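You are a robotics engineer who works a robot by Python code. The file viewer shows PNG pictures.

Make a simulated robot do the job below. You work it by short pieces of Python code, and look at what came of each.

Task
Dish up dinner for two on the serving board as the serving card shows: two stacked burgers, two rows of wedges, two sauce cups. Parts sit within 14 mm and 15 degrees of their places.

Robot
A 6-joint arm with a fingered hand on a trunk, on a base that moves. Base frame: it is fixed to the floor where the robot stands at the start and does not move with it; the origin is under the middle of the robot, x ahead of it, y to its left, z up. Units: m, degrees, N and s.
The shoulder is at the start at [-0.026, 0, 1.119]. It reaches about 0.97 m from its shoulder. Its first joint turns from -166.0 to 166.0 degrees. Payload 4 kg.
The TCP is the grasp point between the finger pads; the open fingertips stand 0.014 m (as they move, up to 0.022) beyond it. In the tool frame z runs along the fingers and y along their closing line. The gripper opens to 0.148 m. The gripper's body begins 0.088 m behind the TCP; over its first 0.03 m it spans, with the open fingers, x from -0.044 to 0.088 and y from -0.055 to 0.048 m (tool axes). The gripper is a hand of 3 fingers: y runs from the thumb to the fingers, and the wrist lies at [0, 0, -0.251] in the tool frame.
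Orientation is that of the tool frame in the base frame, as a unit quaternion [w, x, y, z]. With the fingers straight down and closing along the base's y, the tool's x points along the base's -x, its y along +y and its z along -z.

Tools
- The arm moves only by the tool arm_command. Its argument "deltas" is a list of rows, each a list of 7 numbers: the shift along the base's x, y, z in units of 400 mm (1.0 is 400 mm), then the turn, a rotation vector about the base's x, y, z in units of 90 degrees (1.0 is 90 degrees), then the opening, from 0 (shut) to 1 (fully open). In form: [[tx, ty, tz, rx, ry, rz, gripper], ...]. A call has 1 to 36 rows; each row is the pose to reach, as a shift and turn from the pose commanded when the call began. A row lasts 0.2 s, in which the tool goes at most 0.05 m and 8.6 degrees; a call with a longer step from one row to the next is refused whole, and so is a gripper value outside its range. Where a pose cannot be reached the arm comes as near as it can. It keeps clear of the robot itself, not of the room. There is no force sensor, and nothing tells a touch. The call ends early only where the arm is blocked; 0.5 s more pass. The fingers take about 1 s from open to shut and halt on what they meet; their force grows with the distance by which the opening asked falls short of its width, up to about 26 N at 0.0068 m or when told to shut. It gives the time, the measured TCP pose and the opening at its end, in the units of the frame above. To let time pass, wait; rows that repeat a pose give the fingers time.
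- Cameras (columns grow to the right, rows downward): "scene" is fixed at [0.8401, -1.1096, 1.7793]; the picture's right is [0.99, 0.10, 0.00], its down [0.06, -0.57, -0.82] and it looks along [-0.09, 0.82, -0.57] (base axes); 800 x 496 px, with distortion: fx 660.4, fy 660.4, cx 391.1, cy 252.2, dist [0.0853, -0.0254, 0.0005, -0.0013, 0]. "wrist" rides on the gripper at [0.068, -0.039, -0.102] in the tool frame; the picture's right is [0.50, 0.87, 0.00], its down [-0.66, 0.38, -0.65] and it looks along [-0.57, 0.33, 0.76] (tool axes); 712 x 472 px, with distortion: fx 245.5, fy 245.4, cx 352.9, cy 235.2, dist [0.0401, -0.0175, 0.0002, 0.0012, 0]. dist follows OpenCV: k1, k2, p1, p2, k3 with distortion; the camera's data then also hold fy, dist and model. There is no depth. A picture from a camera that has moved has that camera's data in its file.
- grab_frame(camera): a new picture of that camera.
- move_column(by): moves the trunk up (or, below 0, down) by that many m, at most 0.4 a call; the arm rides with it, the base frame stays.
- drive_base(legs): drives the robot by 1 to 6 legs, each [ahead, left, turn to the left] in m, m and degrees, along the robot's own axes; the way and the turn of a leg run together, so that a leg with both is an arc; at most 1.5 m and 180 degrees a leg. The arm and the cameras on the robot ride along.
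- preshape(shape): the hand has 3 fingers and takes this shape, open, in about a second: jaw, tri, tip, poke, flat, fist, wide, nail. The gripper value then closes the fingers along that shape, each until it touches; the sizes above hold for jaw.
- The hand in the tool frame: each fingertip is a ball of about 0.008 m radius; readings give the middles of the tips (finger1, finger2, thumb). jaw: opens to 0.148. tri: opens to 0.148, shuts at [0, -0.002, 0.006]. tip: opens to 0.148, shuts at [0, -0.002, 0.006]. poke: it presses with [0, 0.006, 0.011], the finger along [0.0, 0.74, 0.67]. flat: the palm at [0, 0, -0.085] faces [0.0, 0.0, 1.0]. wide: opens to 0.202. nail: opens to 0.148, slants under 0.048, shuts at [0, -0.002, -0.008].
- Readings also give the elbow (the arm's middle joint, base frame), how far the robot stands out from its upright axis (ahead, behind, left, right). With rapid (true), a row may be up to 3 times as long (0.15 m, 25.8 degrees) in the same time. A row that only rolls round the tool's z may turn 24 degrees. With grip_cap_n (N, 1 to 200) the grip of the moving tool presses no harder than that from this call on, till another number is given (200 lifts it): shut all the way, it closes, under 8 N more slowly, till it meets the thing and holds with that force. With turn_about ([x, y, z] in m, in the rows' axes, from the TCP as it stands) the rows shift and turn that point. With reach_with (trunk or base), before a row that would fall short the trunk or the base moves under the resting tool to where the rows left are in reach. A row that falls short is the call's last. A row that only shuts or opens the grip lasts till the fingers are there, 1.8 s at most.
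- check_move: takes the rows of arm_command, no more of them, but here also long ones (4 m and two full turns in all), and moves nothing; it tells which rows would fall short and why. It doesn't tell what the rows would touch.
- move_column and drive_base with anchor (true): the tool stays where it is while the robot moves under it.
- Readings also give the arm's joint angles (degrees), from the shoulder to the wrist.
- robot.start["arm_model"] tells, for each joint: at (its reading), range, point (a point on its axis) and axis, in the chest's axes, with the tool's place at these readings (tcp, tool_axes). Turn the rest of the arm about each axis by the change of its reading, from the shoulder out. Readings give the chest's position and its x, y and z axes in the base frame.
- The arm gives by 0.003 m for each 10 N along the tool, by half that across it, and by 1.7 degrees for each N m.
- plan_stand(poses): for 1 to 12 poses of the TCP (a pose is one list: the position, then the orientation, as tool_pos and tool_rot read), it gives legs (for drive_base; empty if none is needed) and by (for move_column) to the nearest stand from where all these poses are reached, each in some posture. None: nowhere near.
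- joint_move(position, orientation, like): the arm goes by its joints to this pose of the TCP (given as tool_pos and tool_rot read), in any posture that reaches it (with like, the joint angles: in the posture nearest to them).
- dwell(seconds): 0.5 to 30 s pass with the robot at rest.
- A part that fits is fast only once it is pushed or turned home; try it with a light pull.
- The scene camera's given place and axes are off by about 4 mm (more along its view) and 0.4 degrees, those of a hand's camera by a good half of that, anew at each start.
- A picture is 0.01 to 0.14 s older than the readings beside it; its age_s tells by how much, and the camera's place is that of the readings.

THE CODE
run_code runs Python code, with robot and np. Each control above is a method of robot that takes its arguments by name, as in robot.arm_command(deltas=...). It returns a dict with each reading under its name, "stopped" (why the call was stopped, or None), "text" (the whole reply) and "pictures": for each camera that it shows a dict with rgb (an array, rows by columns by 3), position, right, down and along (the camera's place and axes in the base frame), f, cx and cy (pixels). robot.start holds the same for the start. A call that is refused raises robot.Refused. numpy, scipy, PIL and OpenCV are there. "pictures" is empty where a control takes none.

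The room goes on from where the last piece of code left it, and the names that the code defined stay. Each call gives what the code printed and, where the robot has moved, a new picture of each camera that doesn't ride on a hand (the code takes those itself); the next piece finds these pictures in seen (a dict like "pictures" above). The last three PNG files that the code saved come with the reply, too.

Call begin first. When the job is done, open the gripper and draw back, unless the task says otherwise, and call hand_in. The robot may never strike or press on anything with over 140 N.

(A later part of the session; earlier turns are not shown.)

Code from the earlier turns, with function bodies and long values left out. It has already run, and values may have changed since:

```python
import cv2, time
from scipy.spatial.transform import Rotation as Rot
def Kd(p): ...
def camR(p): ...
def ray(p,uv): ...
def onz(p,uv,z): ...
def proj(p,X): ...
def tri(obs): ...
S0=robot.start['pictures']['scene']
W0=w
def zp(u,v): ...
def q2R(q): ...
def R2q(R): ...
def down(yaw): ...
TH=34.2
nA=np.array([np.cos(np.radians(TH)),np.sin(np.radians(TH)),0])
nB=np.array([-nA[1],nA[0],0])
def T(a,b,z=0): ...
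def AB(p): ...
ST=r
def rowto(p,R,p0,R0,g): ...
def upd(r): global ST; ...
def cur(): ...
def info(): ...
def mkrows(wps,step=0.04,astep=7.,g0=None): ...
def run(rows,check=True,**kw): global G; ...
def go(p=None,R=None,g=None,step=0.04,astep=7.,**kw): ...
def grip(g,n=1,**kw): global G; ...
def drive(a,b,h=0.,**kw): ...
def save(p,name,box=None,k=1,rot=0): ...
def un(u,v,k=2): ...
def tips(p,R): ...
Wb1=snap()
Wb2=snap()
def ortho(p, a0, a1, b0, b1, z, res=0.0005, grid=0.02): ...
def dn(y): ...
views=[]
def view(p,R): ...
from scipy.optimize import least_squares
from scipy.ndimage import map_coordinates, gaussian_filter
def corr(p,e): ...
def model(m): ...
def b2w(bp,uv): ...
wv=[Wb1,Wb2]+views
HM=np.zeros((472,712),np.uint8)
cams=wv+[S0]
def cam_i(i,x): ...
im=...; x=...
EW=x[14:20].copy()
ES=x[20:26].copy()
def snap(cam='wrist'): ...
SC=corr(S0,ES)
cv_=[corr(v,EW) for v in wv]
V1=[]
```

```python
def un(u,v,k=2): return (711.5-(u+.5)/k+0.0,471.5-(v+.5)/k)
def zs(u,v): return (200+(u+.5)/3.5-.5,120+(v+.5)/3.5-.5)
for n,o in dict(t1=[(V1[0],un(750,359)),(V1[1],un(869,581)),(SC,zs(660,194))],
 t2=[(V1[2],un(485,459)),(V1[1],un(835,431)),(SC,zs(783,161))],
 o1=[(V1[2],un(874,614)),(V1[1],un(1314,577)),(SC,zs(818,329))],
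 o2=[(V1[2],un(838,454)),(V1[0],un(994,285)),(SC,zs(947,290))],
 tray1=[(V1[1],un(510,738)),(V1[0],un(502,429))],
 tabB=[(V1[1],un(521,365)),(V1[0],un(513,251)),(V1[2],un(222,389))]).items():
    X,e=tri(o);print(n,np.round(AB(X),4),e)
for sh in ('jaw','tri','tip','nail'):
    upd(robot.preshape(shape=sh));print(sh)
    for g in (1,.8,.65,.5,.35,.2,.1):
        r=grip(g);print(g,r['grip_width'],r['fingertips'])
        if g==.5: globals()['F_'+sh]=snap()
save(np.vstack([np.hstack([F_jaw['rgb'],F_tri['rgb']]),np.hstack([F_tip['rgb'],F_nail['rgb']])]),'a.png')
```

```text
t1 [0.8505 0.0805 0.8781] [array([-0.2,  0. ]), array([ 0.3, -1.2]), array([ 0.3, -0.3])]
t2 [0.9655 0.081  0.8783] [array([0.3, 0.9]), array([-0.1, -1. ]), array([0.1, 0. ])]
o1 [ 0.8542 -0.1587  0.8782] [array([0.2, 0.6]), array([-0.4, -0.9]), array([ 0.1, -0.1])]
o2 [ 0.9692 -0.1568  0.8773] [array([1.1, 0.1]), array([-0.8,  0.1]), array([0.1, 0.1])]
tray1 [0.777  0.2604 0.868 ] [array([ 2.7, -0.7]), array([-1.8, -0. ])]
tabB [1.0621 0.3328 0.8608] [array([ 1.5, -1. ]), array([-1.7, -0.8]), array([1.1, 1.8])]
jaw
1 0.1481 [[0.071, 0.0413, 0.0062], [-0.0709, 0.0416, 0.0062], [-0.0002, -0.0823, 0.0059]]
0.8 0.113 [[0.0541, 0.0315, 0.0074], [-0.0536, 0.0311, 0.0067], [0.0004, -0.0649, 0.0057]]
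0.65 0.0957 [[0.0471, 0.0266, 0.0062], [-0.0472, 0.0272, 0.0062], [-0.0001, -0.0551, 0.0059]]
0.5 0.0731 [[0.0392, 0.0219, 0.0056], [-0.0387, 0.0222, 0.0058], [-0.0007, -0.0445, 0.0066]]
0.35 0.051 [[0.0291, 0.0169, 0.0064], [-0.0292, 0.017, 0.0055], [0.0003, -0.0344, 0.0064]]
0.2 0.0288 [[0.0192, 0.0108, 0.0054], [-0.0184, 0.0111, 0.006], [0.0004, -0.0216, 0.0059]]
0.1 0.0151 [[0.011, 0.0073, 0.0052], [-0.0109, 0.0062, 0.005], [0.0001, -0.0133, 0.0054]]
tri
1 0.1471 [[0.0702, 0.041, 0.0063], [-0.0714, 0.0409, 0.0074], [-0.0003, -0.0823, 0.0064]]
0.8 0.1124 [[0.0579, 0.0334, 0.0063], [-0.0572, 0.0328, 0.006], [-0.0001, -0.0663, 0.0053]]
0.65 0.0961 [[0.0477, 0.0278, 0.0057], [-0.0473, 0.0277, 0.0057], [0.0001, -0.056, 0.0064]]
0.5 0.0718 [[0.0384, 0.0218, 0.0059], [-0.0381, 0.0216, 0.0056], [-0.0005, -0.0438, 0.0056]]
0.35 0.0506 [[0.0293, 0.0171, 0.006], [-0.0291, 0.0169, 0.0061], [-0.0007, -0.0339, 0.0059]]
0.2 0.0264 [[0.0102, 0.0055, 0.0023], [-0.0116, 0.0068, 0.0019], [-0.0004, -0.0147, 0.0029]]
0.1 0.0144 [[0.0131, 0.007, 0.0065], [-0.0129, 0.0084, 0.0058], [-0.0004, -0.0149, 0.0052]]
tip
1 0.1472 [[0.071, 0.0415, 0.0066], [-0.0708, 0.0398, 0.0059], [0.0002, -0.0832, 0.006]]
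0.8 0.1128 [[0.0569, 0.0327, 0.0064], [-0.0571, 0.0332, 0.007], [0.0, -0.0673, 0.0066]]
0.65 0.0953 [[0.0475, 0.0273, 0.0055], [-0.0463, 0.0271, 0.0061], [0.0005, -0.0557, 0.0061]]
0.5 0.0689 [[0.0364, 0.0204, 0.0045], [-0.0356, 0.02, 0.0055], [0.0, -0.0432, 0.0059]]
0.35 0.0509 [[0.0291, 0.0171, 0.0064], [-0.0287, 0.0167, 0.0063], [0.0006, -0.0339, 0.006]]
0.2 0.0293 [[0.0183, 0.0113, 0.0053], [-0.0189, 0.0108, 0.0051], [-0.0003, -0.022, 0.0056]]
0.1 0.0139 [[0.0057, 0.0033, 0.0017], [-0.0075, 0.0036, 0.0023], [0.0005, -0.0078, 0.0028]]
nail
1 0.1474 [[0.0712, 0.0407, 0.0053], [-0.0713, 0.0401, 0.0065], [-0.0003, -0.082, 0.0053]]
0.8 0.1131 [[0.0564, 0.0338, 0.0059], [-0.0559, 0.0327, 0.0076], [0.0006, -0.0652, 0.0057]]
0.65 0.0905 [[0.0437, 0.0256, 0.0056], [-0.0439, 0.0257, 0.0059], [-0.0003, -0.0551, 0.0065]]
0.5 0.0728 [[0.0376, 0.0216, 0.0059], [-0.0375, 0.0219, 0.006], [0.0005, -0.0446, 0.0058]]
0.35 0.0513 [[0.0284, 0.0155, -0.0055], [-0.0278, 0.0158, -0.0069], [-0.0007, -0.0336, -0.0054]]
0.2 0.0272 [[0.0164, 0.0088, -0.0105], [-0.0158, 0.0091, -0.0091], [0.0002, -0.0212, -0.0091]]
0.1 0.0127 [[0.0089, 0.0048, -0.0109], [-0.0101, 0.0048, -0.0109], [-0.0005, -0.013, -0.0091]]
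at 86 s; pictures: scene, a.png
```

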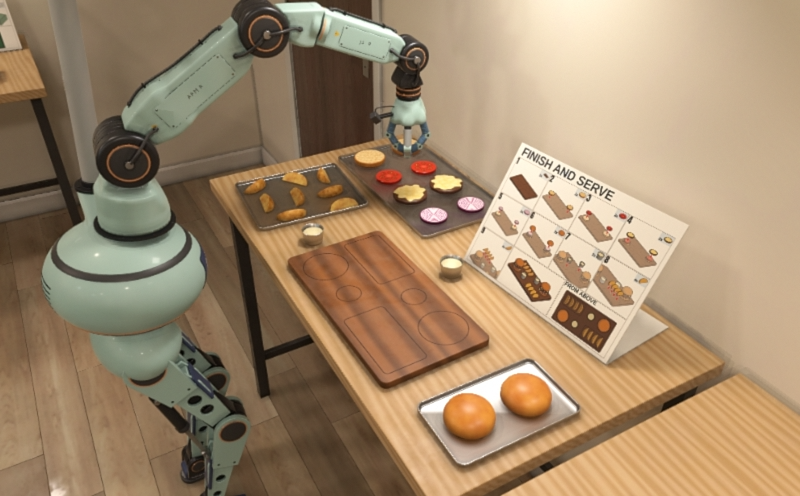

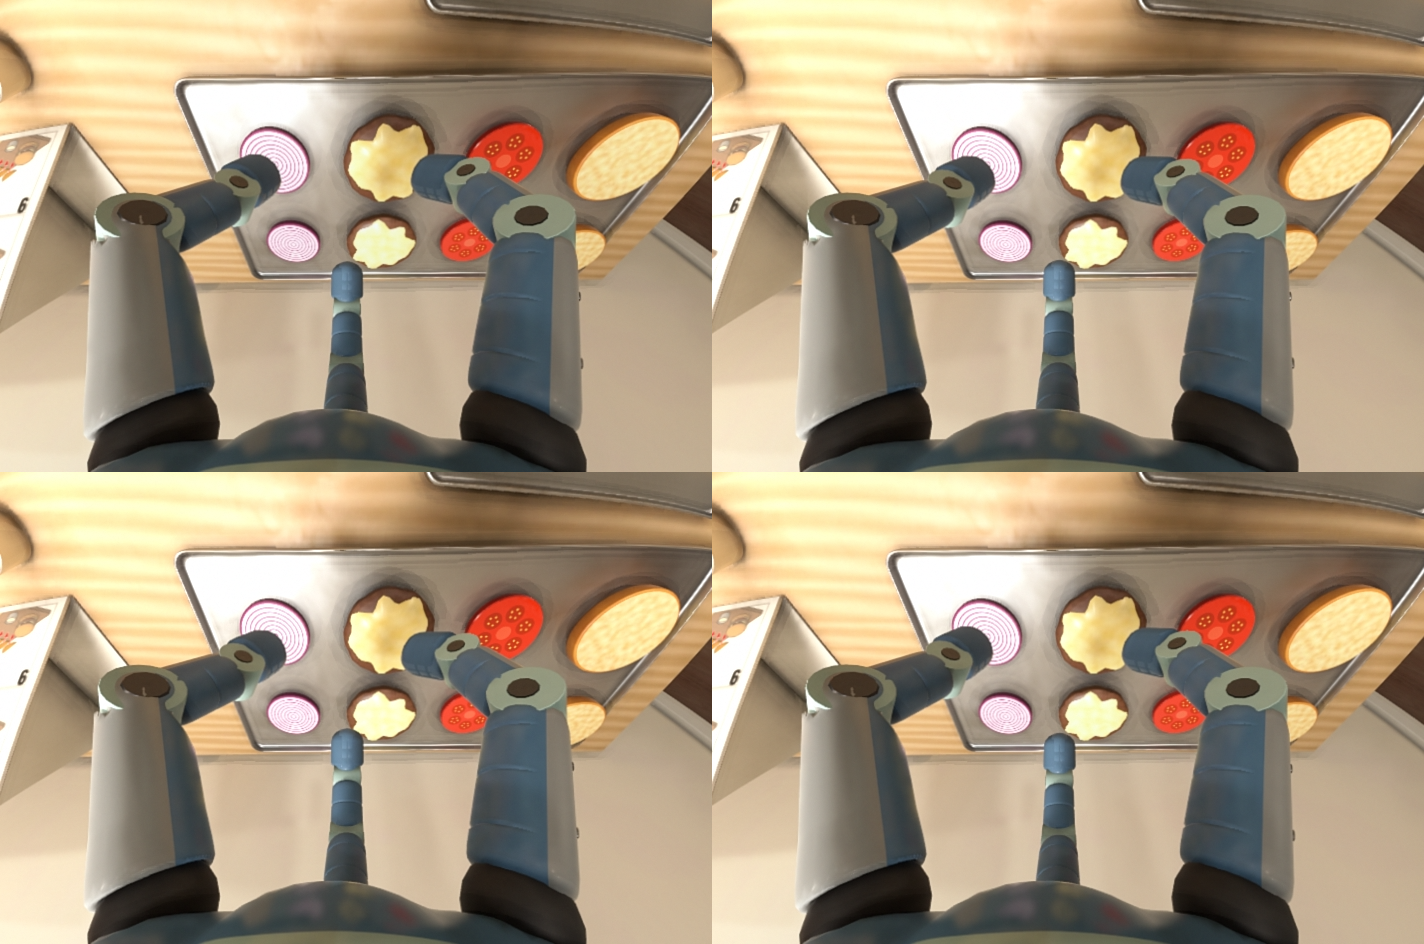

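```python
upd(robot.preshape(shape='jaw'));G=1.0
from scipy.spatial import ConvexHull
tt=np.linspace(0,2*np.pi,120,endpoint=False)
def ring(a,b,z,R): return T(a,b,z)+R*np.c_[np.cos(tt),np.sin(tt),0*tt]
def cylpts(x): return np.vstack([ring(x[0],x[1],x[2],x[4]),ring(x[0],x[1],x[3],x[4])])
def fitsil(x0,cams,fn=cylpts,free=None,rngs=(6,4,2.5,2),mask=True,prior=None):
    x=np.array(x0,float);free=list(range(len(x))) if free is None else free
    for rng in rngs:
        obs=[]
        for c in cams:
            uv=proj(c,fn(x));idx=ConvexHull(uv).vertices;h=uv[idx];tg=np.roll(h,-1,0)-np.roll(h,1,0);n=np.c_[tg[:,1],-tg[:,0]];n/=np.linalg.norm(n,axis=1)[:,None]
            lab=cv2.cvtColor(c['rgb'],cv2.COLOR_RGB2LAB).astype(float)*[.45,1,1];ts=np.arange(-rng-.6,rng+.61,.2);Sx=h[:,None]+ts[None,:,None]*n[:,None]
            val=np.stack([map_coordinates(gaussian_filter(lab[...,k],.6),[Sx[...,1],Sx[...,0]],order=1,mode='nearest') for k in range(3)],-1)
            gr=np.linalg.norm(val[:,6:]-val[:,:-6],axis=-1);k=gr.argmax(1);o=h+ts[3:-3][k][:,None]*n
            H_,W_=lab.shape[:2];ok=(gr.max(1)>4)&(k>0)&(k<gr.shape[1]-1)&(h[:,0]>5)&(h[:,0]<W_-5)&(h[:,1]>5)&(h[:,1]<H_-5)
            if mask and W_==712: ok&=c.get('hm',HM)[np.clip(h[:,1].astype(int),0,471),np.clip(h[:,0].astype(int),0,711)]==0
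            obs.append((idx[ok],o[ok],n[ok]))
        def res(y):
            xx=x.copy();xx[free]=y;X=fn(xx)
            out=[((proj(c,X[i]).reshape(-1,2)-o)*n).sum(1) for c,(i,o,n) in zip(cams,obs) if len(i)]
            if prior is not None: out.append(prior(xx))
            return np.concatenate(out)
        s=least_squares(res,x[free],loss='soft_l1',f_scale=.5,x_scale=.001);x[free]=s.x
    return x,np.median(np.abs(s.fun))
def over(c,X,k=4,pad=25,col=(0,255,0)):
    uv=proj(c,X).reshape(-1,2);u0,v0=np.maximum(uv.min(0).astype(int)-pad,0);u1,v1=uv.max(0).astype(int)+pad
    im=cv2.resize(c['rgb'][v0:v1,u0:u1],None,fx=k,fy=k,interpolation=cv2.INTER_CUBIC)
    for u,v in uv[::2]: cv2.circle(im,(int((u-u0+.5)*k),int((v-v0+.5)*k)),1,col,-1)
    return im
def tile(ims,W=1500):
    rows=[];row=[];w=0
    for im in ims:
        if w+im.shape[1]>W and row: rows.append(row);row=[];w=0
        row.append(im);w+=im.shape[1]
    rows.append(row);W=max(sum(i.shape[1] for i in r) for r in rows);out=[]
    for r in rows:
        h=max(i.shape[0] for i in r);o=np.zeros((h,W,3),np.uint8);x=0
        for i in r:o[:i.shape[0],x:x+i.shape[1]]=i;x+=i.shape[1]
        out.append(o)
    return np.vstack(out)
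OBJ={}
init=dict(bb1=[.852,.2,.869,.887,.043],bb2=[.98,.21,.869,.887,.043],t1=[.8505,.0805,.869,.878,.035],t2=[.9655,.081,.869,.878,.035],p1=[.854,-.04,.871,.88,.045],p2=[.968,-.038,.871,.88,.045],o1=[.854,-.1587,.869,.878,.035],o2=[.969,-.157,.869,.878,.035])
ims=[]
for k,x0 in init.items():
    OBJ[k],e=fitsil(x0,V1+[SC]);print(k,np.round(OBJ[k],4),round(e,2))
    ims.append(over(V1[1] if k[0] in 'bt' else V1[2],cylpts(OBJ[k]),k=3,pad=12));ims.append(over(SC,cylpts(OBJ[k]),k=6,pad=6))
save(tile(ims),'a.png')
```

```text
bb1 [0.8501 0.1966 0.886  0.8856 0.0443] 0.46
bb2 [0.9829 0.2128 0.8738 0.8873 0.0434] 0.35
t1 [0.8513 0.0801 0.8751 0.8766 0.0366] 0.39
t2 [0.9664 0.0812 0.8748 0.877  0.0365] 0.39
p1 [ 0.8538 -0.0376  0.8785  0.8788  0.0453] 0.63
p2 [ 0.9664 -0.036   0.8784  0.884   0.0395] 0.65
o1 [ 0.8543 -0.159   0.8764  0.8775  0.0333] 0.4
o2 [ 0.9695 -0.1575  0.8761  0.8779  0.0335] 0.2
at 87 s; pictures: scene, a.png
```

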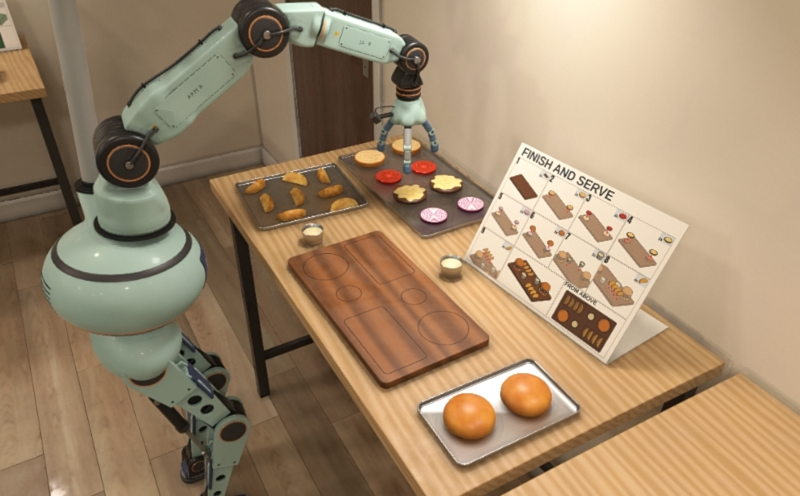

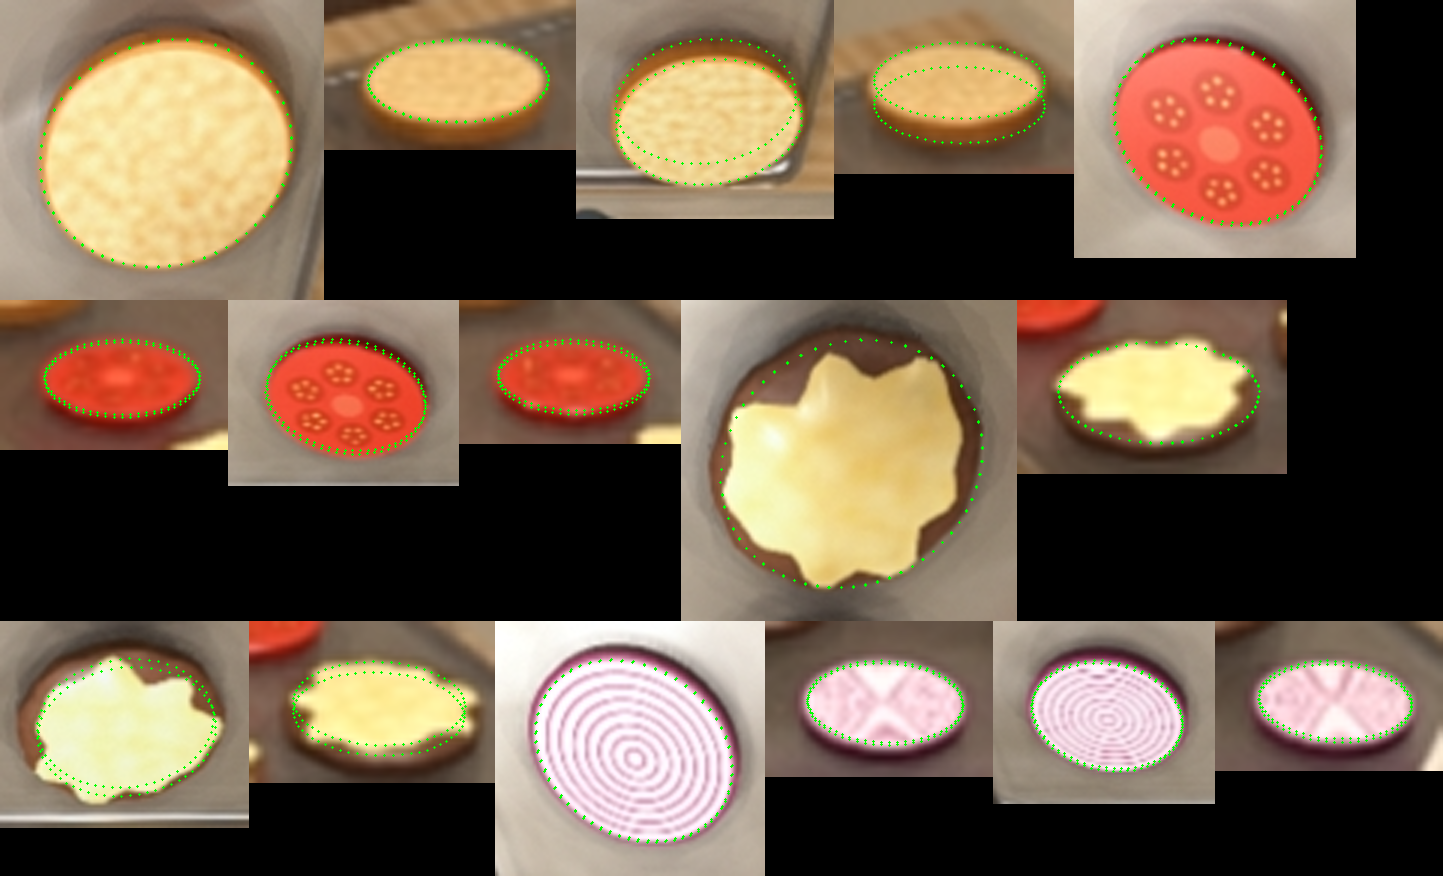

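```python
grip(0.1)
go(T(0.81,-0.10,0.93),dn(-30)); go(T(0.81,-0.10,0.892),dn(-30),step=0.015); info()
Lw=snap()
z0=cur()[0][2];zc=z0
for i in range(16):
    r=upd(robot.arm_command(deltas=[[0,0,-0.001/0.4,0,0,0,G]]));zc-=0.001
    tz=np.mean(np.array(r['fingertips'])[:,2]);z=r['tool_pos'][2]
    print(round(zc,4),z,round(z-zc,4),round(tz,4),r['grip_width'])
    if (z-zc)+(0.006-tz)>0.0028: break
Lw2=snap()
go(T(0.81,-0.10,0.93),dn(-30),step=0.015)
save(Lw2,'a.png',k=2,rot=180)
```

```text
t 91.9 tcpAB [ 0.8107 -0.0987  0.8927] rot [  0.1   0.2 -30.2] w 0.0148 J [6.8, 51.2, 0.0, 70.4, 1.1, 52.4, -67.3] base [ 0.196 -0.025] 0.1
0.8917 0.8899 -0.0018 0.0057 0.0148
0.8907 0.8886 -0.0021 0.0057 0.0148
0.8897 0.888 -0.0017 0.0057 0.0148
0.8887 0.8871 -0.0016 0.0057 0.0148
0.8877 0.8858 -0.0019 0.0057 0.0148
0.8867 0.885 -0.0017 0.0057 0.0148
0.8857 0.884 -0.0017 0.0057 0.0148
0.8847 0.8837 -0.001 0.0057 0.0148
0.8837 0.8838 0.0001 0.0057 0.0148
0.8827 0.8813 -0.0014 0.0057 0.0148
0.8817 0.8806 -0.0011 0.0057 0.0148
0.8807 0.8796 -0.0011 0.0057 0.0148
0.8797 0.8794 -0.0003 0.0057 0.0148
0.8787 0.8793 0.0006 0.0057 0.0149
0.8777 0.8791 0.0014 0.0057 0.0152
0.8767 0.878 0.0013 0.0056 0.0165
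at 101 s; pictures: scene, a.png
```

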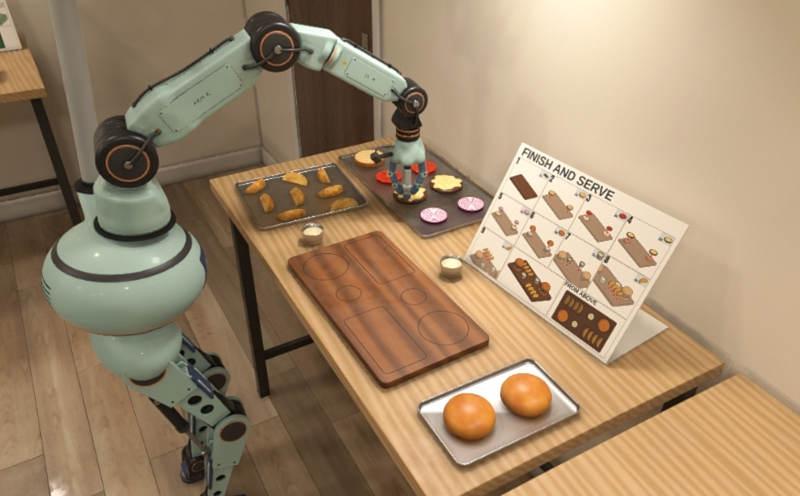

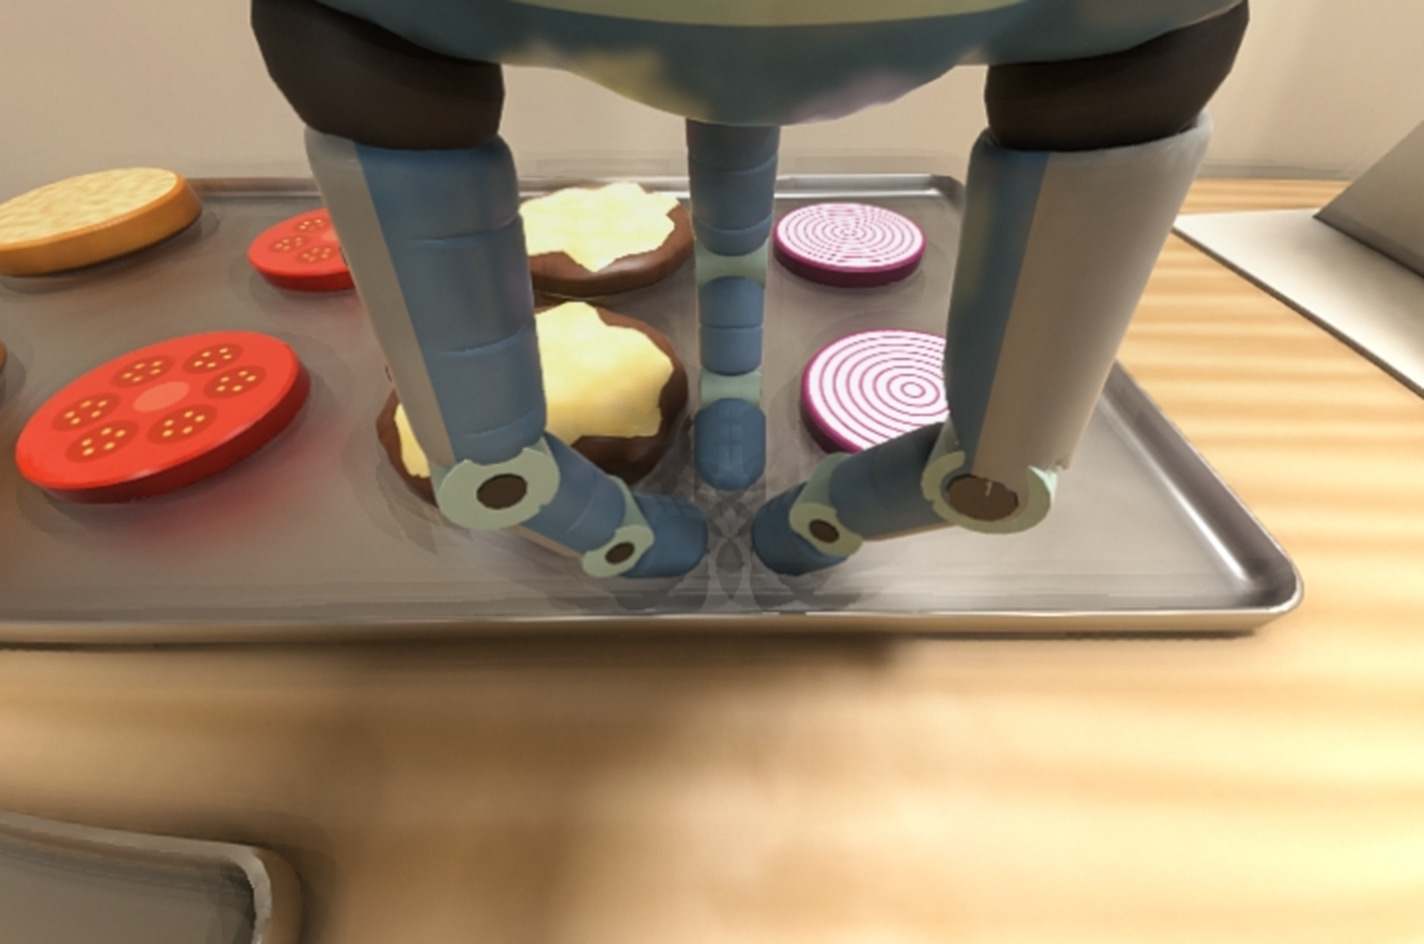

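```python
ZT=0.8667
print('leg',AB(onz(SC,(264,395),0)),'edge',AB(onz(SC,[(210,179),(262,256),(330,360),(412,485)],.864)))
go(T(0.62,-0.05,1.0),dn(-30),g=1.0)
go(T(0.50,-0.22,1.0),dn(60)); A1=snap()
go(T(0.56,0.16,1.0),dn(-120)); A2=snap()
info();print(ST['stands out'])
save(A1,'a.png',k=1.5,rot=180);save(A2,'b.png',k=1.5,rot=180)
```

```text
leg [0.45034587 0.27787545 0.        ] edge [[ 0.40519492  0.31920887  0.864     ]
 [ 0.40806291 -0.10961789  0.864     ]
 [ 0.40815796 -0.50638073  0.864     ]
 [ 0.41011152 -0.82435936  0.864     ]]
Traceback (most recent call last):
  File "code19", line 5, in <module>
    go(T(0.50,-0.22,1.0),dn(60)); A1=snap()
    ~~^^^^^^^^^^^^^^^^^^^^^^^^^^
  File "code7", line 35, in go
    def go(p=None,R=None,g=None,step=0.04,astep=7.,**kw): return run(mkrows([(p,R,g)],step,astep),**kw)
                                                                 ~~~^^^^^^^^^^^^^^^^^^^^^^^^^^^^^^^^^^^
  File "code7", line 31, in run
    if c.get('would fall short'): raise RuntimeError(c['text'])
                                  ^^^^^^^^^^^^^^^^^^^^^^^^^^^^^
RuntimeError: would fall short: row 12, 13 (row 12: joint 6 at its end (1 is at the shoulder); short by 0.006 m and 3.0 degrees; another posture of the arm reaches the last pose; with reach_with the robot looks for a place from which the rows are in reach)
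fingertips at the last pose, as now bent (base frame): [[0.504, 0.023, 0.994], [0.493, 0.165, 0.994], [0.62, 0.103, 0.994]]
at 103 s; pictures: scene
```

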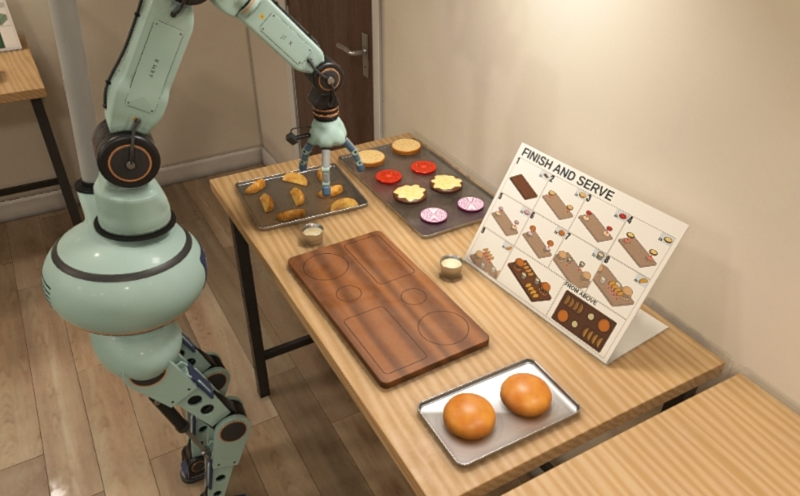

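```python
go(T(0.48,0.20,1.0),dn(-150)); A2=snap()
info();print(ST['stands out'])
save(A2,'b.png',k=2,rot=180)
o=ortho(A2,0.1,.6,-.4,.35,.864,res=.001,grid=.04);save(o,'a.png',k=1.5)
```

```text
t 106.8 tcpAB [0.4814 0.1969 1.0009] rot [   0.    -0.2 -149.9] w 0.1469 J [-37.5, 10.4, 0.0, 127.5, -5.8, 37.9, 101.9] base [ 0.196 -0.025] 0.1
[0.376, 0.26, 0.34, 0.26]
at 107 s; pictures: scene, b.png, a.png
```

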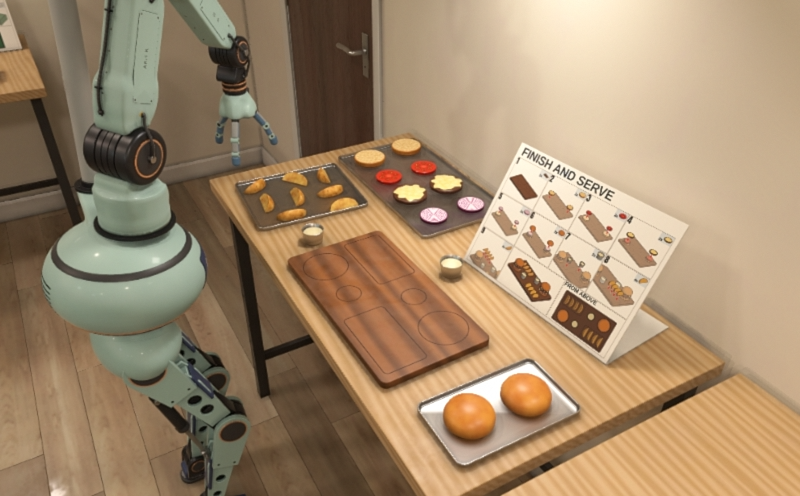

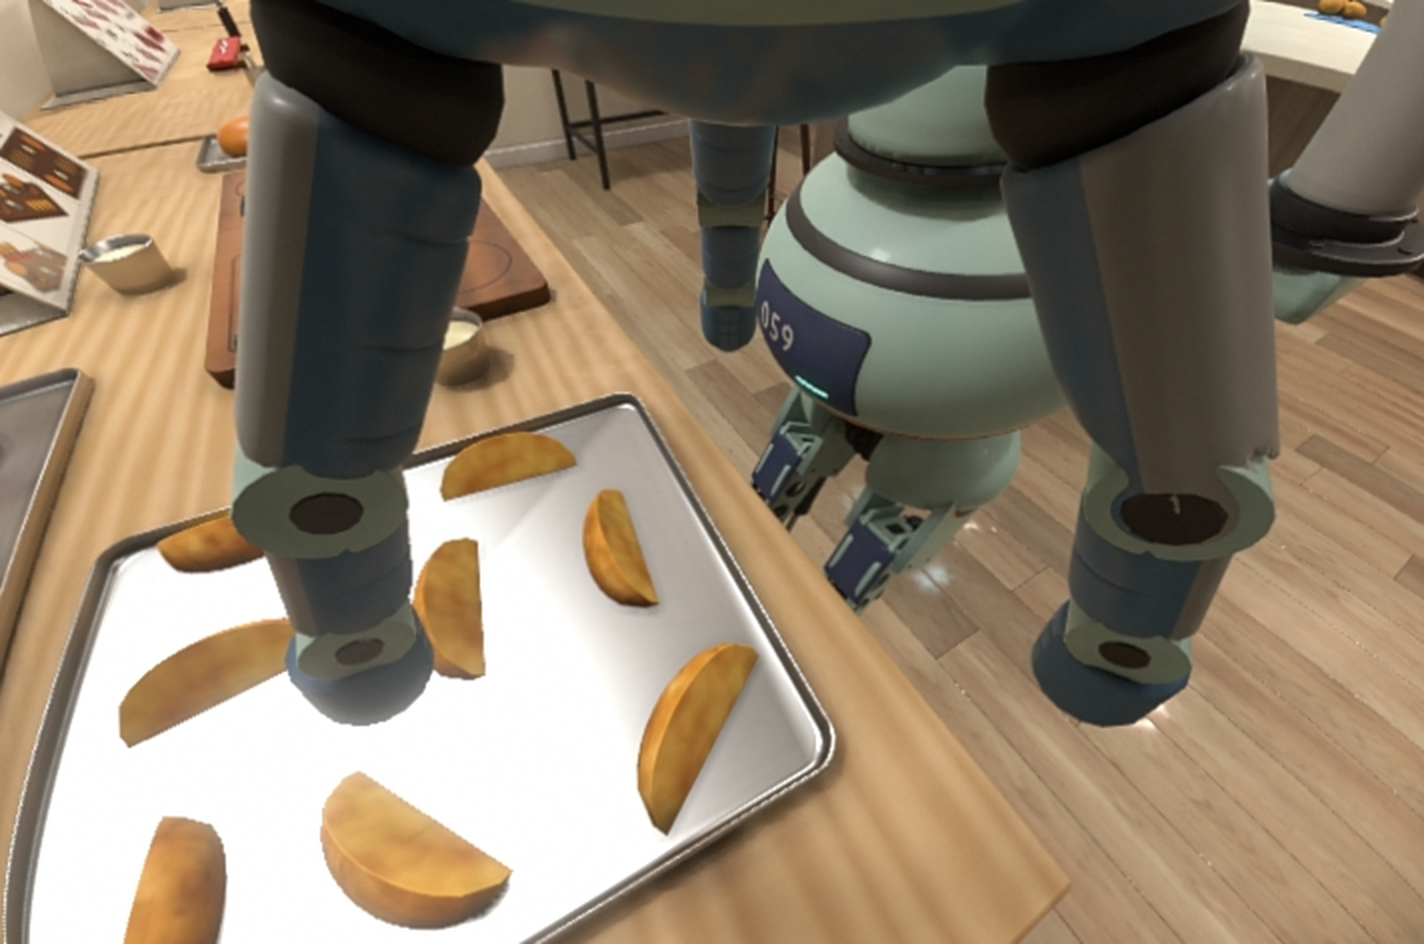

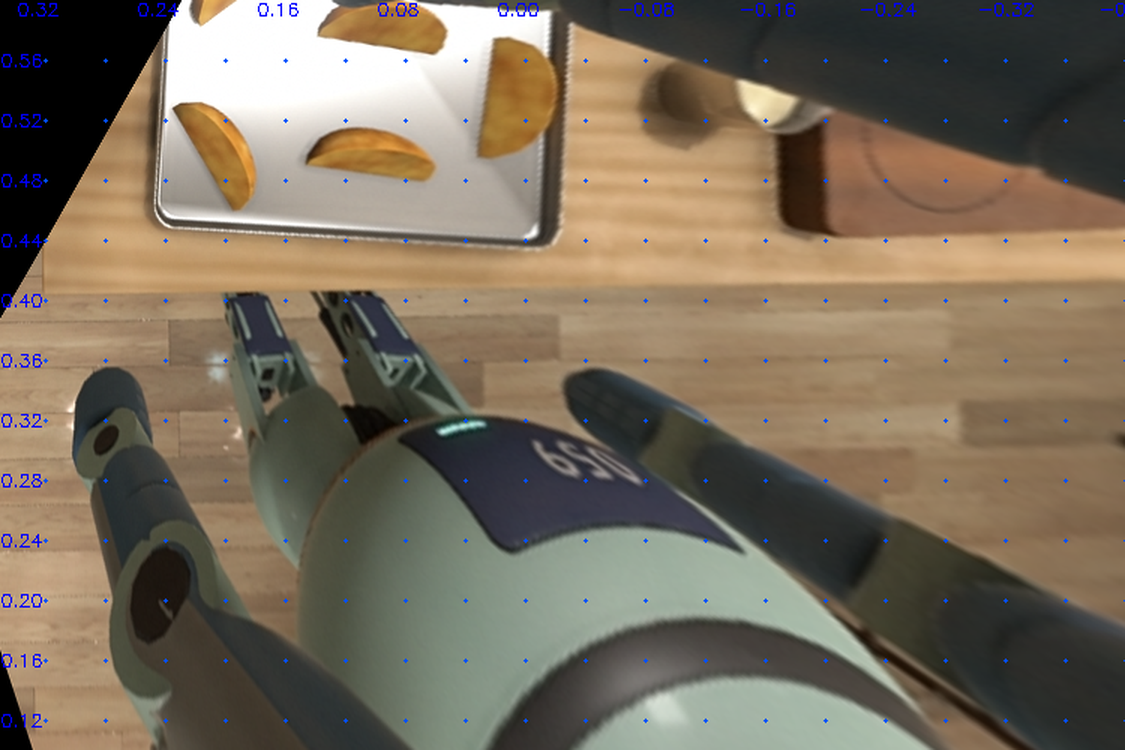

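```python
go(T(0.60,0.05,1.0),dn(-30))
drive(0.247,-0.04)
go(T(0.87,0.19,0.96),dn(-15)); info(); P1=snap()
save(ortho(P1,.74,1.09,-.05,.34,.876),'a.png',k=1.3);save(ortho(V1[2],.74,1.09,-.28,.15,.876),'b.png',k=1.3)
```

```text
t 112.1 tcpAB [0.6514 0.0338 1.    ] rot [ -0.1   0.4 -30.1] w 0.1469 J [-10.4, 15.2, 0.0, 118.1, -1.2, 41.0, -48.8] base [ 0.248 -0.036] 0.0
t 114.0 tcpAB [0.8672 0.1905 0.9616] rot [  0.1   0.  -15. ] w 0.1469 J [-20.3, 54.0, 0.0, 52.6, -2.1, 67.8, -54.2] base [ 0.248 -0.036] 0.0
at 114 s; pictures: scene, a.png, b.png
```

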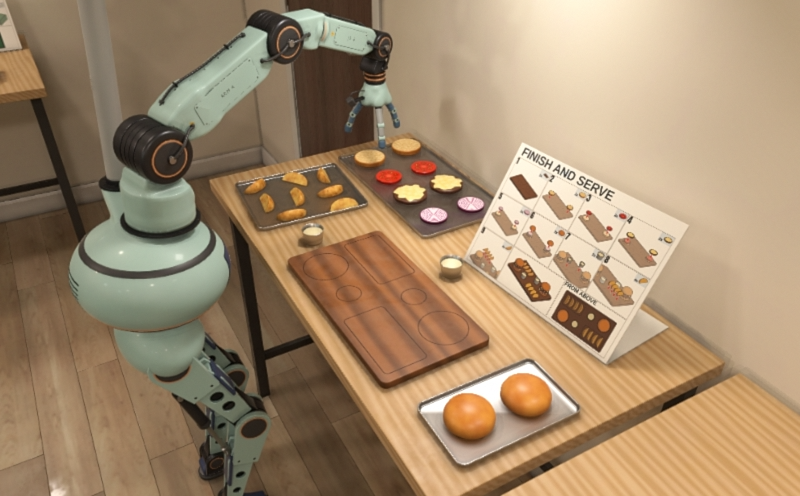

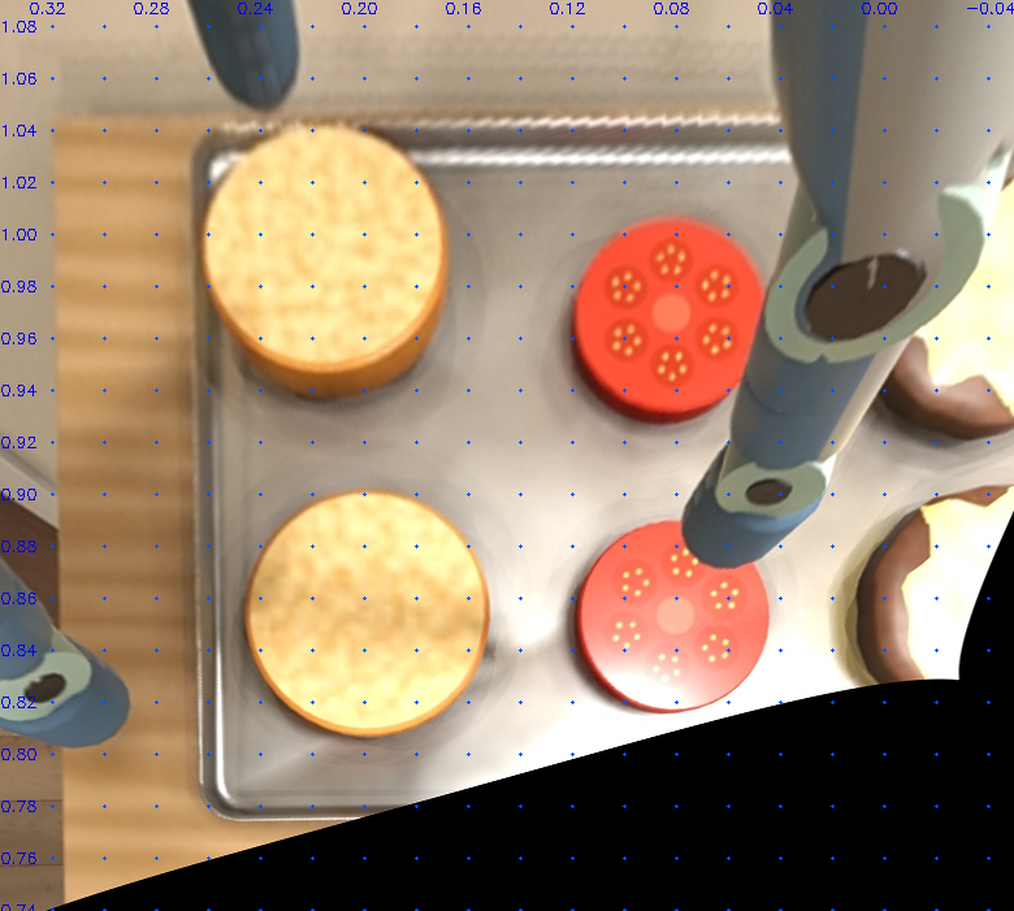

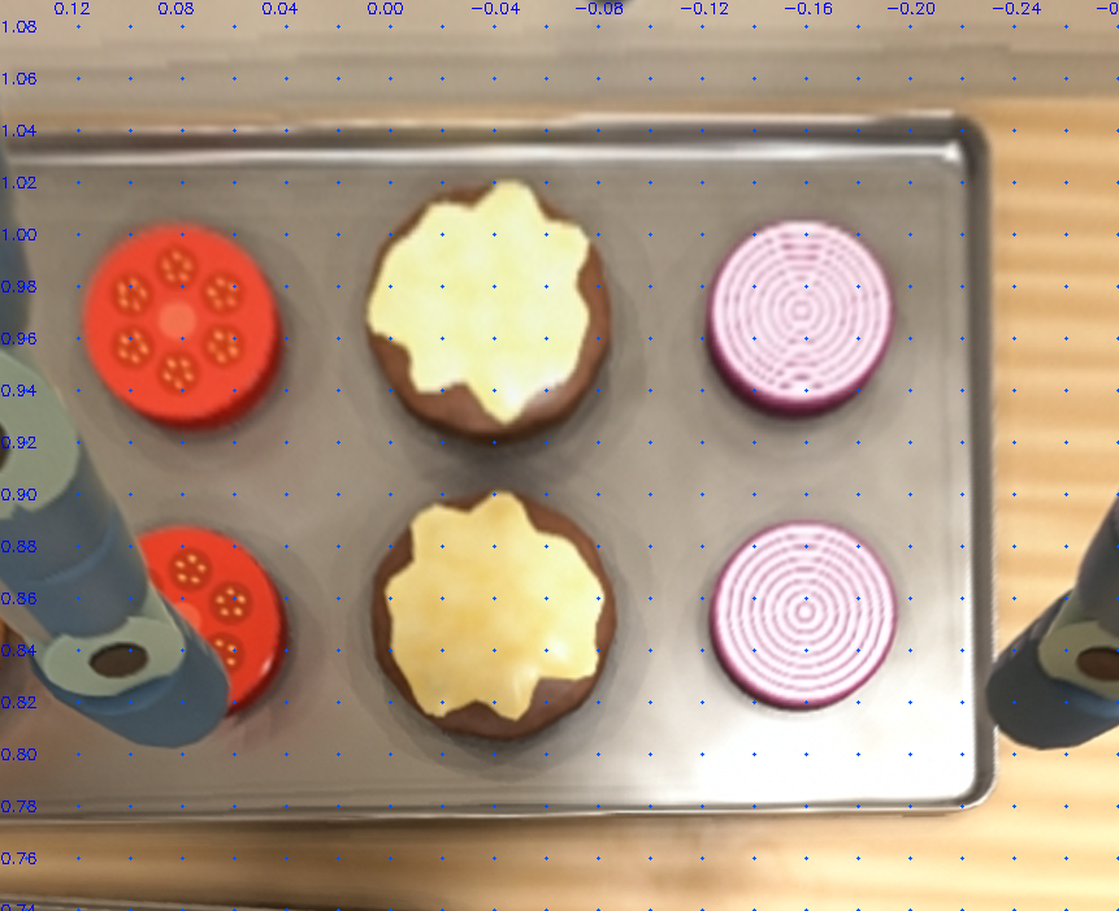

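```python
def topfit(k_or_x,cams,z=None,R=None):
    x0=np.array(k_or_x,float); fn=lambda x: ring(x[0],x[1],x[2],x[3])
    return fitsil(x0,cams,fn,free=[0,1,3] if len(cams)==1 else [0,1,2,3],rngs=(5,3,2))
print(topfit([.85,.197,.886,.045],[P1]),topfit([.85,.197,.886,.045],[P1,V1[1],V1[2]]))
def settle(p,R,n=2):
    for i in range(n):
        p0,R0=cur()
        if np.linalg.norm(p0-p)<0.0008 and np.degrees((R*R0.inv()).magnitude())<0.4: break
        go(p,R,check=False)
def hold(n=2): return upd(robot.arm_command(deltas=[[0,0,0,0,0,0,float(G)]]*n))
def g4(d): return float(d/0.148)
R=dn(-15); c=T(0.851,0.1975)
go(c+[0,0,.915],R,g=g4(0.104)); hold(3); settle(c+[0,0,.915],R); info()
a=snap()
go(c+[0,0,.884],R,step=0.012); hold(); info(); b=snap()
save(a,'a.png',k=1.5,rot=180);save(b,'b.png',k=1.5,rot=180)
```

```text
(array([0.85045304, 0.19699974, 0.886     , 0.04418309]), np.float64(0.3449475321180837)) (array([0.85086925, 0.19700214, 0.88463472, 0.04447449]), np.float64(0.3591829572708824))
t 115.7 tcpAB [0.8516 0.1975 0.9149] rot [ -0.2  -0.2 -15. ] w 0.1005 J [-21.3, 55.2, 0.0, 58.7, -2.7, 60.8, -52.5] base [ 0.248 -0.036] 0.0
t 117.2 tcpAB [0.8528 0.1982 0.8836] rot [  0.3  -0.  -15.1] w 0.1009 J [-21.1, 57.6, 0.0, 59.3, -2.4, 57.5, -52.8] base [ 0.248 -0.036] 0.0
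at 117 s; pictures: scene, a.png, b.png
```

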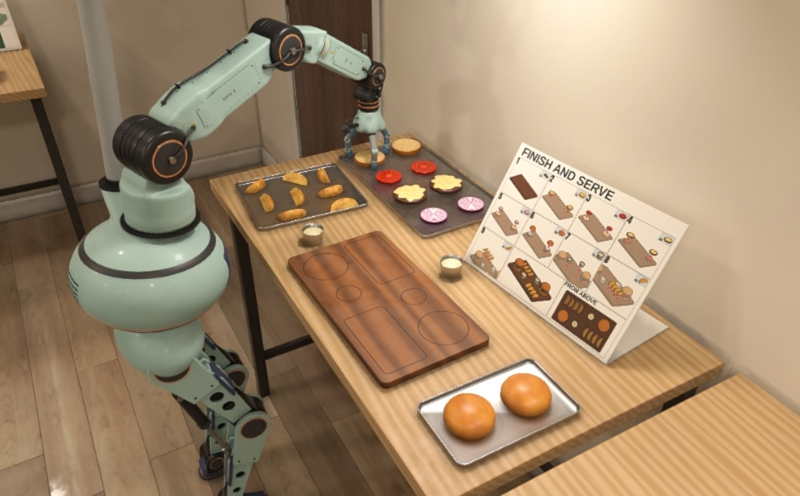

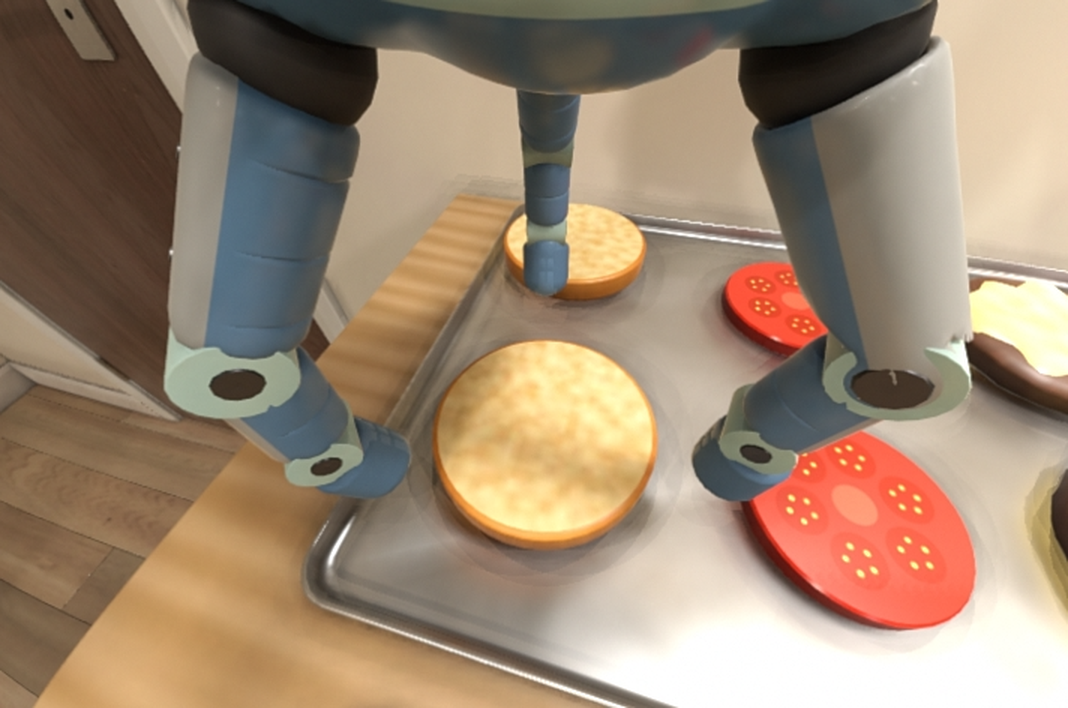

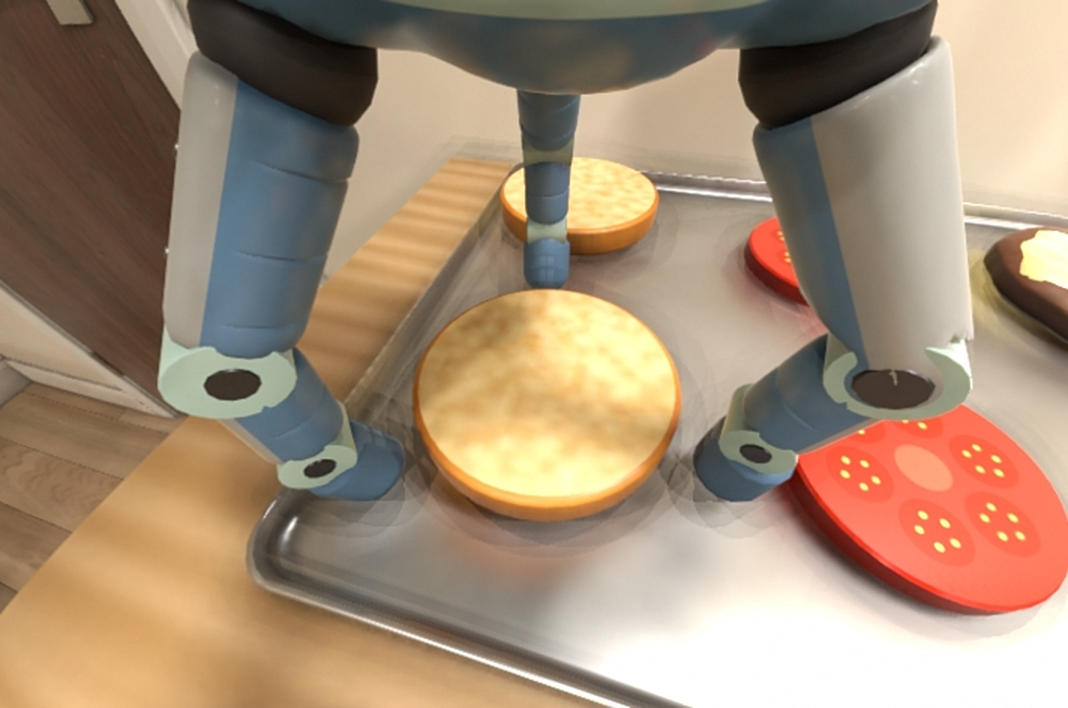

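```python
r=grip(0,n=1,grip_cap_n=6); print(r['grip_width'],r['fingertips']); r=hold(3); print(r['grip_width'],r['fingertips']);info()
a=snap()
go(cur()[0]+[0,0,.04],R,step=0.01); info(); print(ST['fingertips']); b=snap()
save(a,'a.png',k=1.5,rot=180);save(b,'b.png',k=1.5,rot=180)
```

```text
0.0833 [[0.0433, 0.0247, 0.0066], [-0.0433, 0.0246, 0.0061], [0.0006, -0.0505, 0.0057]]
0.0833 [[0.0433, 0.0247, 0.0066], [-0.0433, 0.0246, 0.0061], [0.0006, -0.0505, 0.0057]]
t 119.4 tcpAB [0.8528 0.1982 0.8836] rot [  0.3  -0.  -15.1] w 0.0833 J [-21.1, 57.6, 0.0, 59.3, -2.4, 57.5, -52.8] base [ 0.248 -0.036] 0.0
t 120.8 tcpAB [0.8511 0.1967 0.9224] rot [  0.3  -0.  -15.1] w 0.0833 J [-21.2, 54.1, 0.0, 59.5, -2.4, 60.7, -52.8] base [ 0.248 -0.036] 0.0
[[0.0433, 0.0247, 0.0066], [-0.0433, 0.0246, 0.0061], [0.0006, -0.0505, 0.0057]]
at 121 s; pictures: scene, a.png, b.png
```

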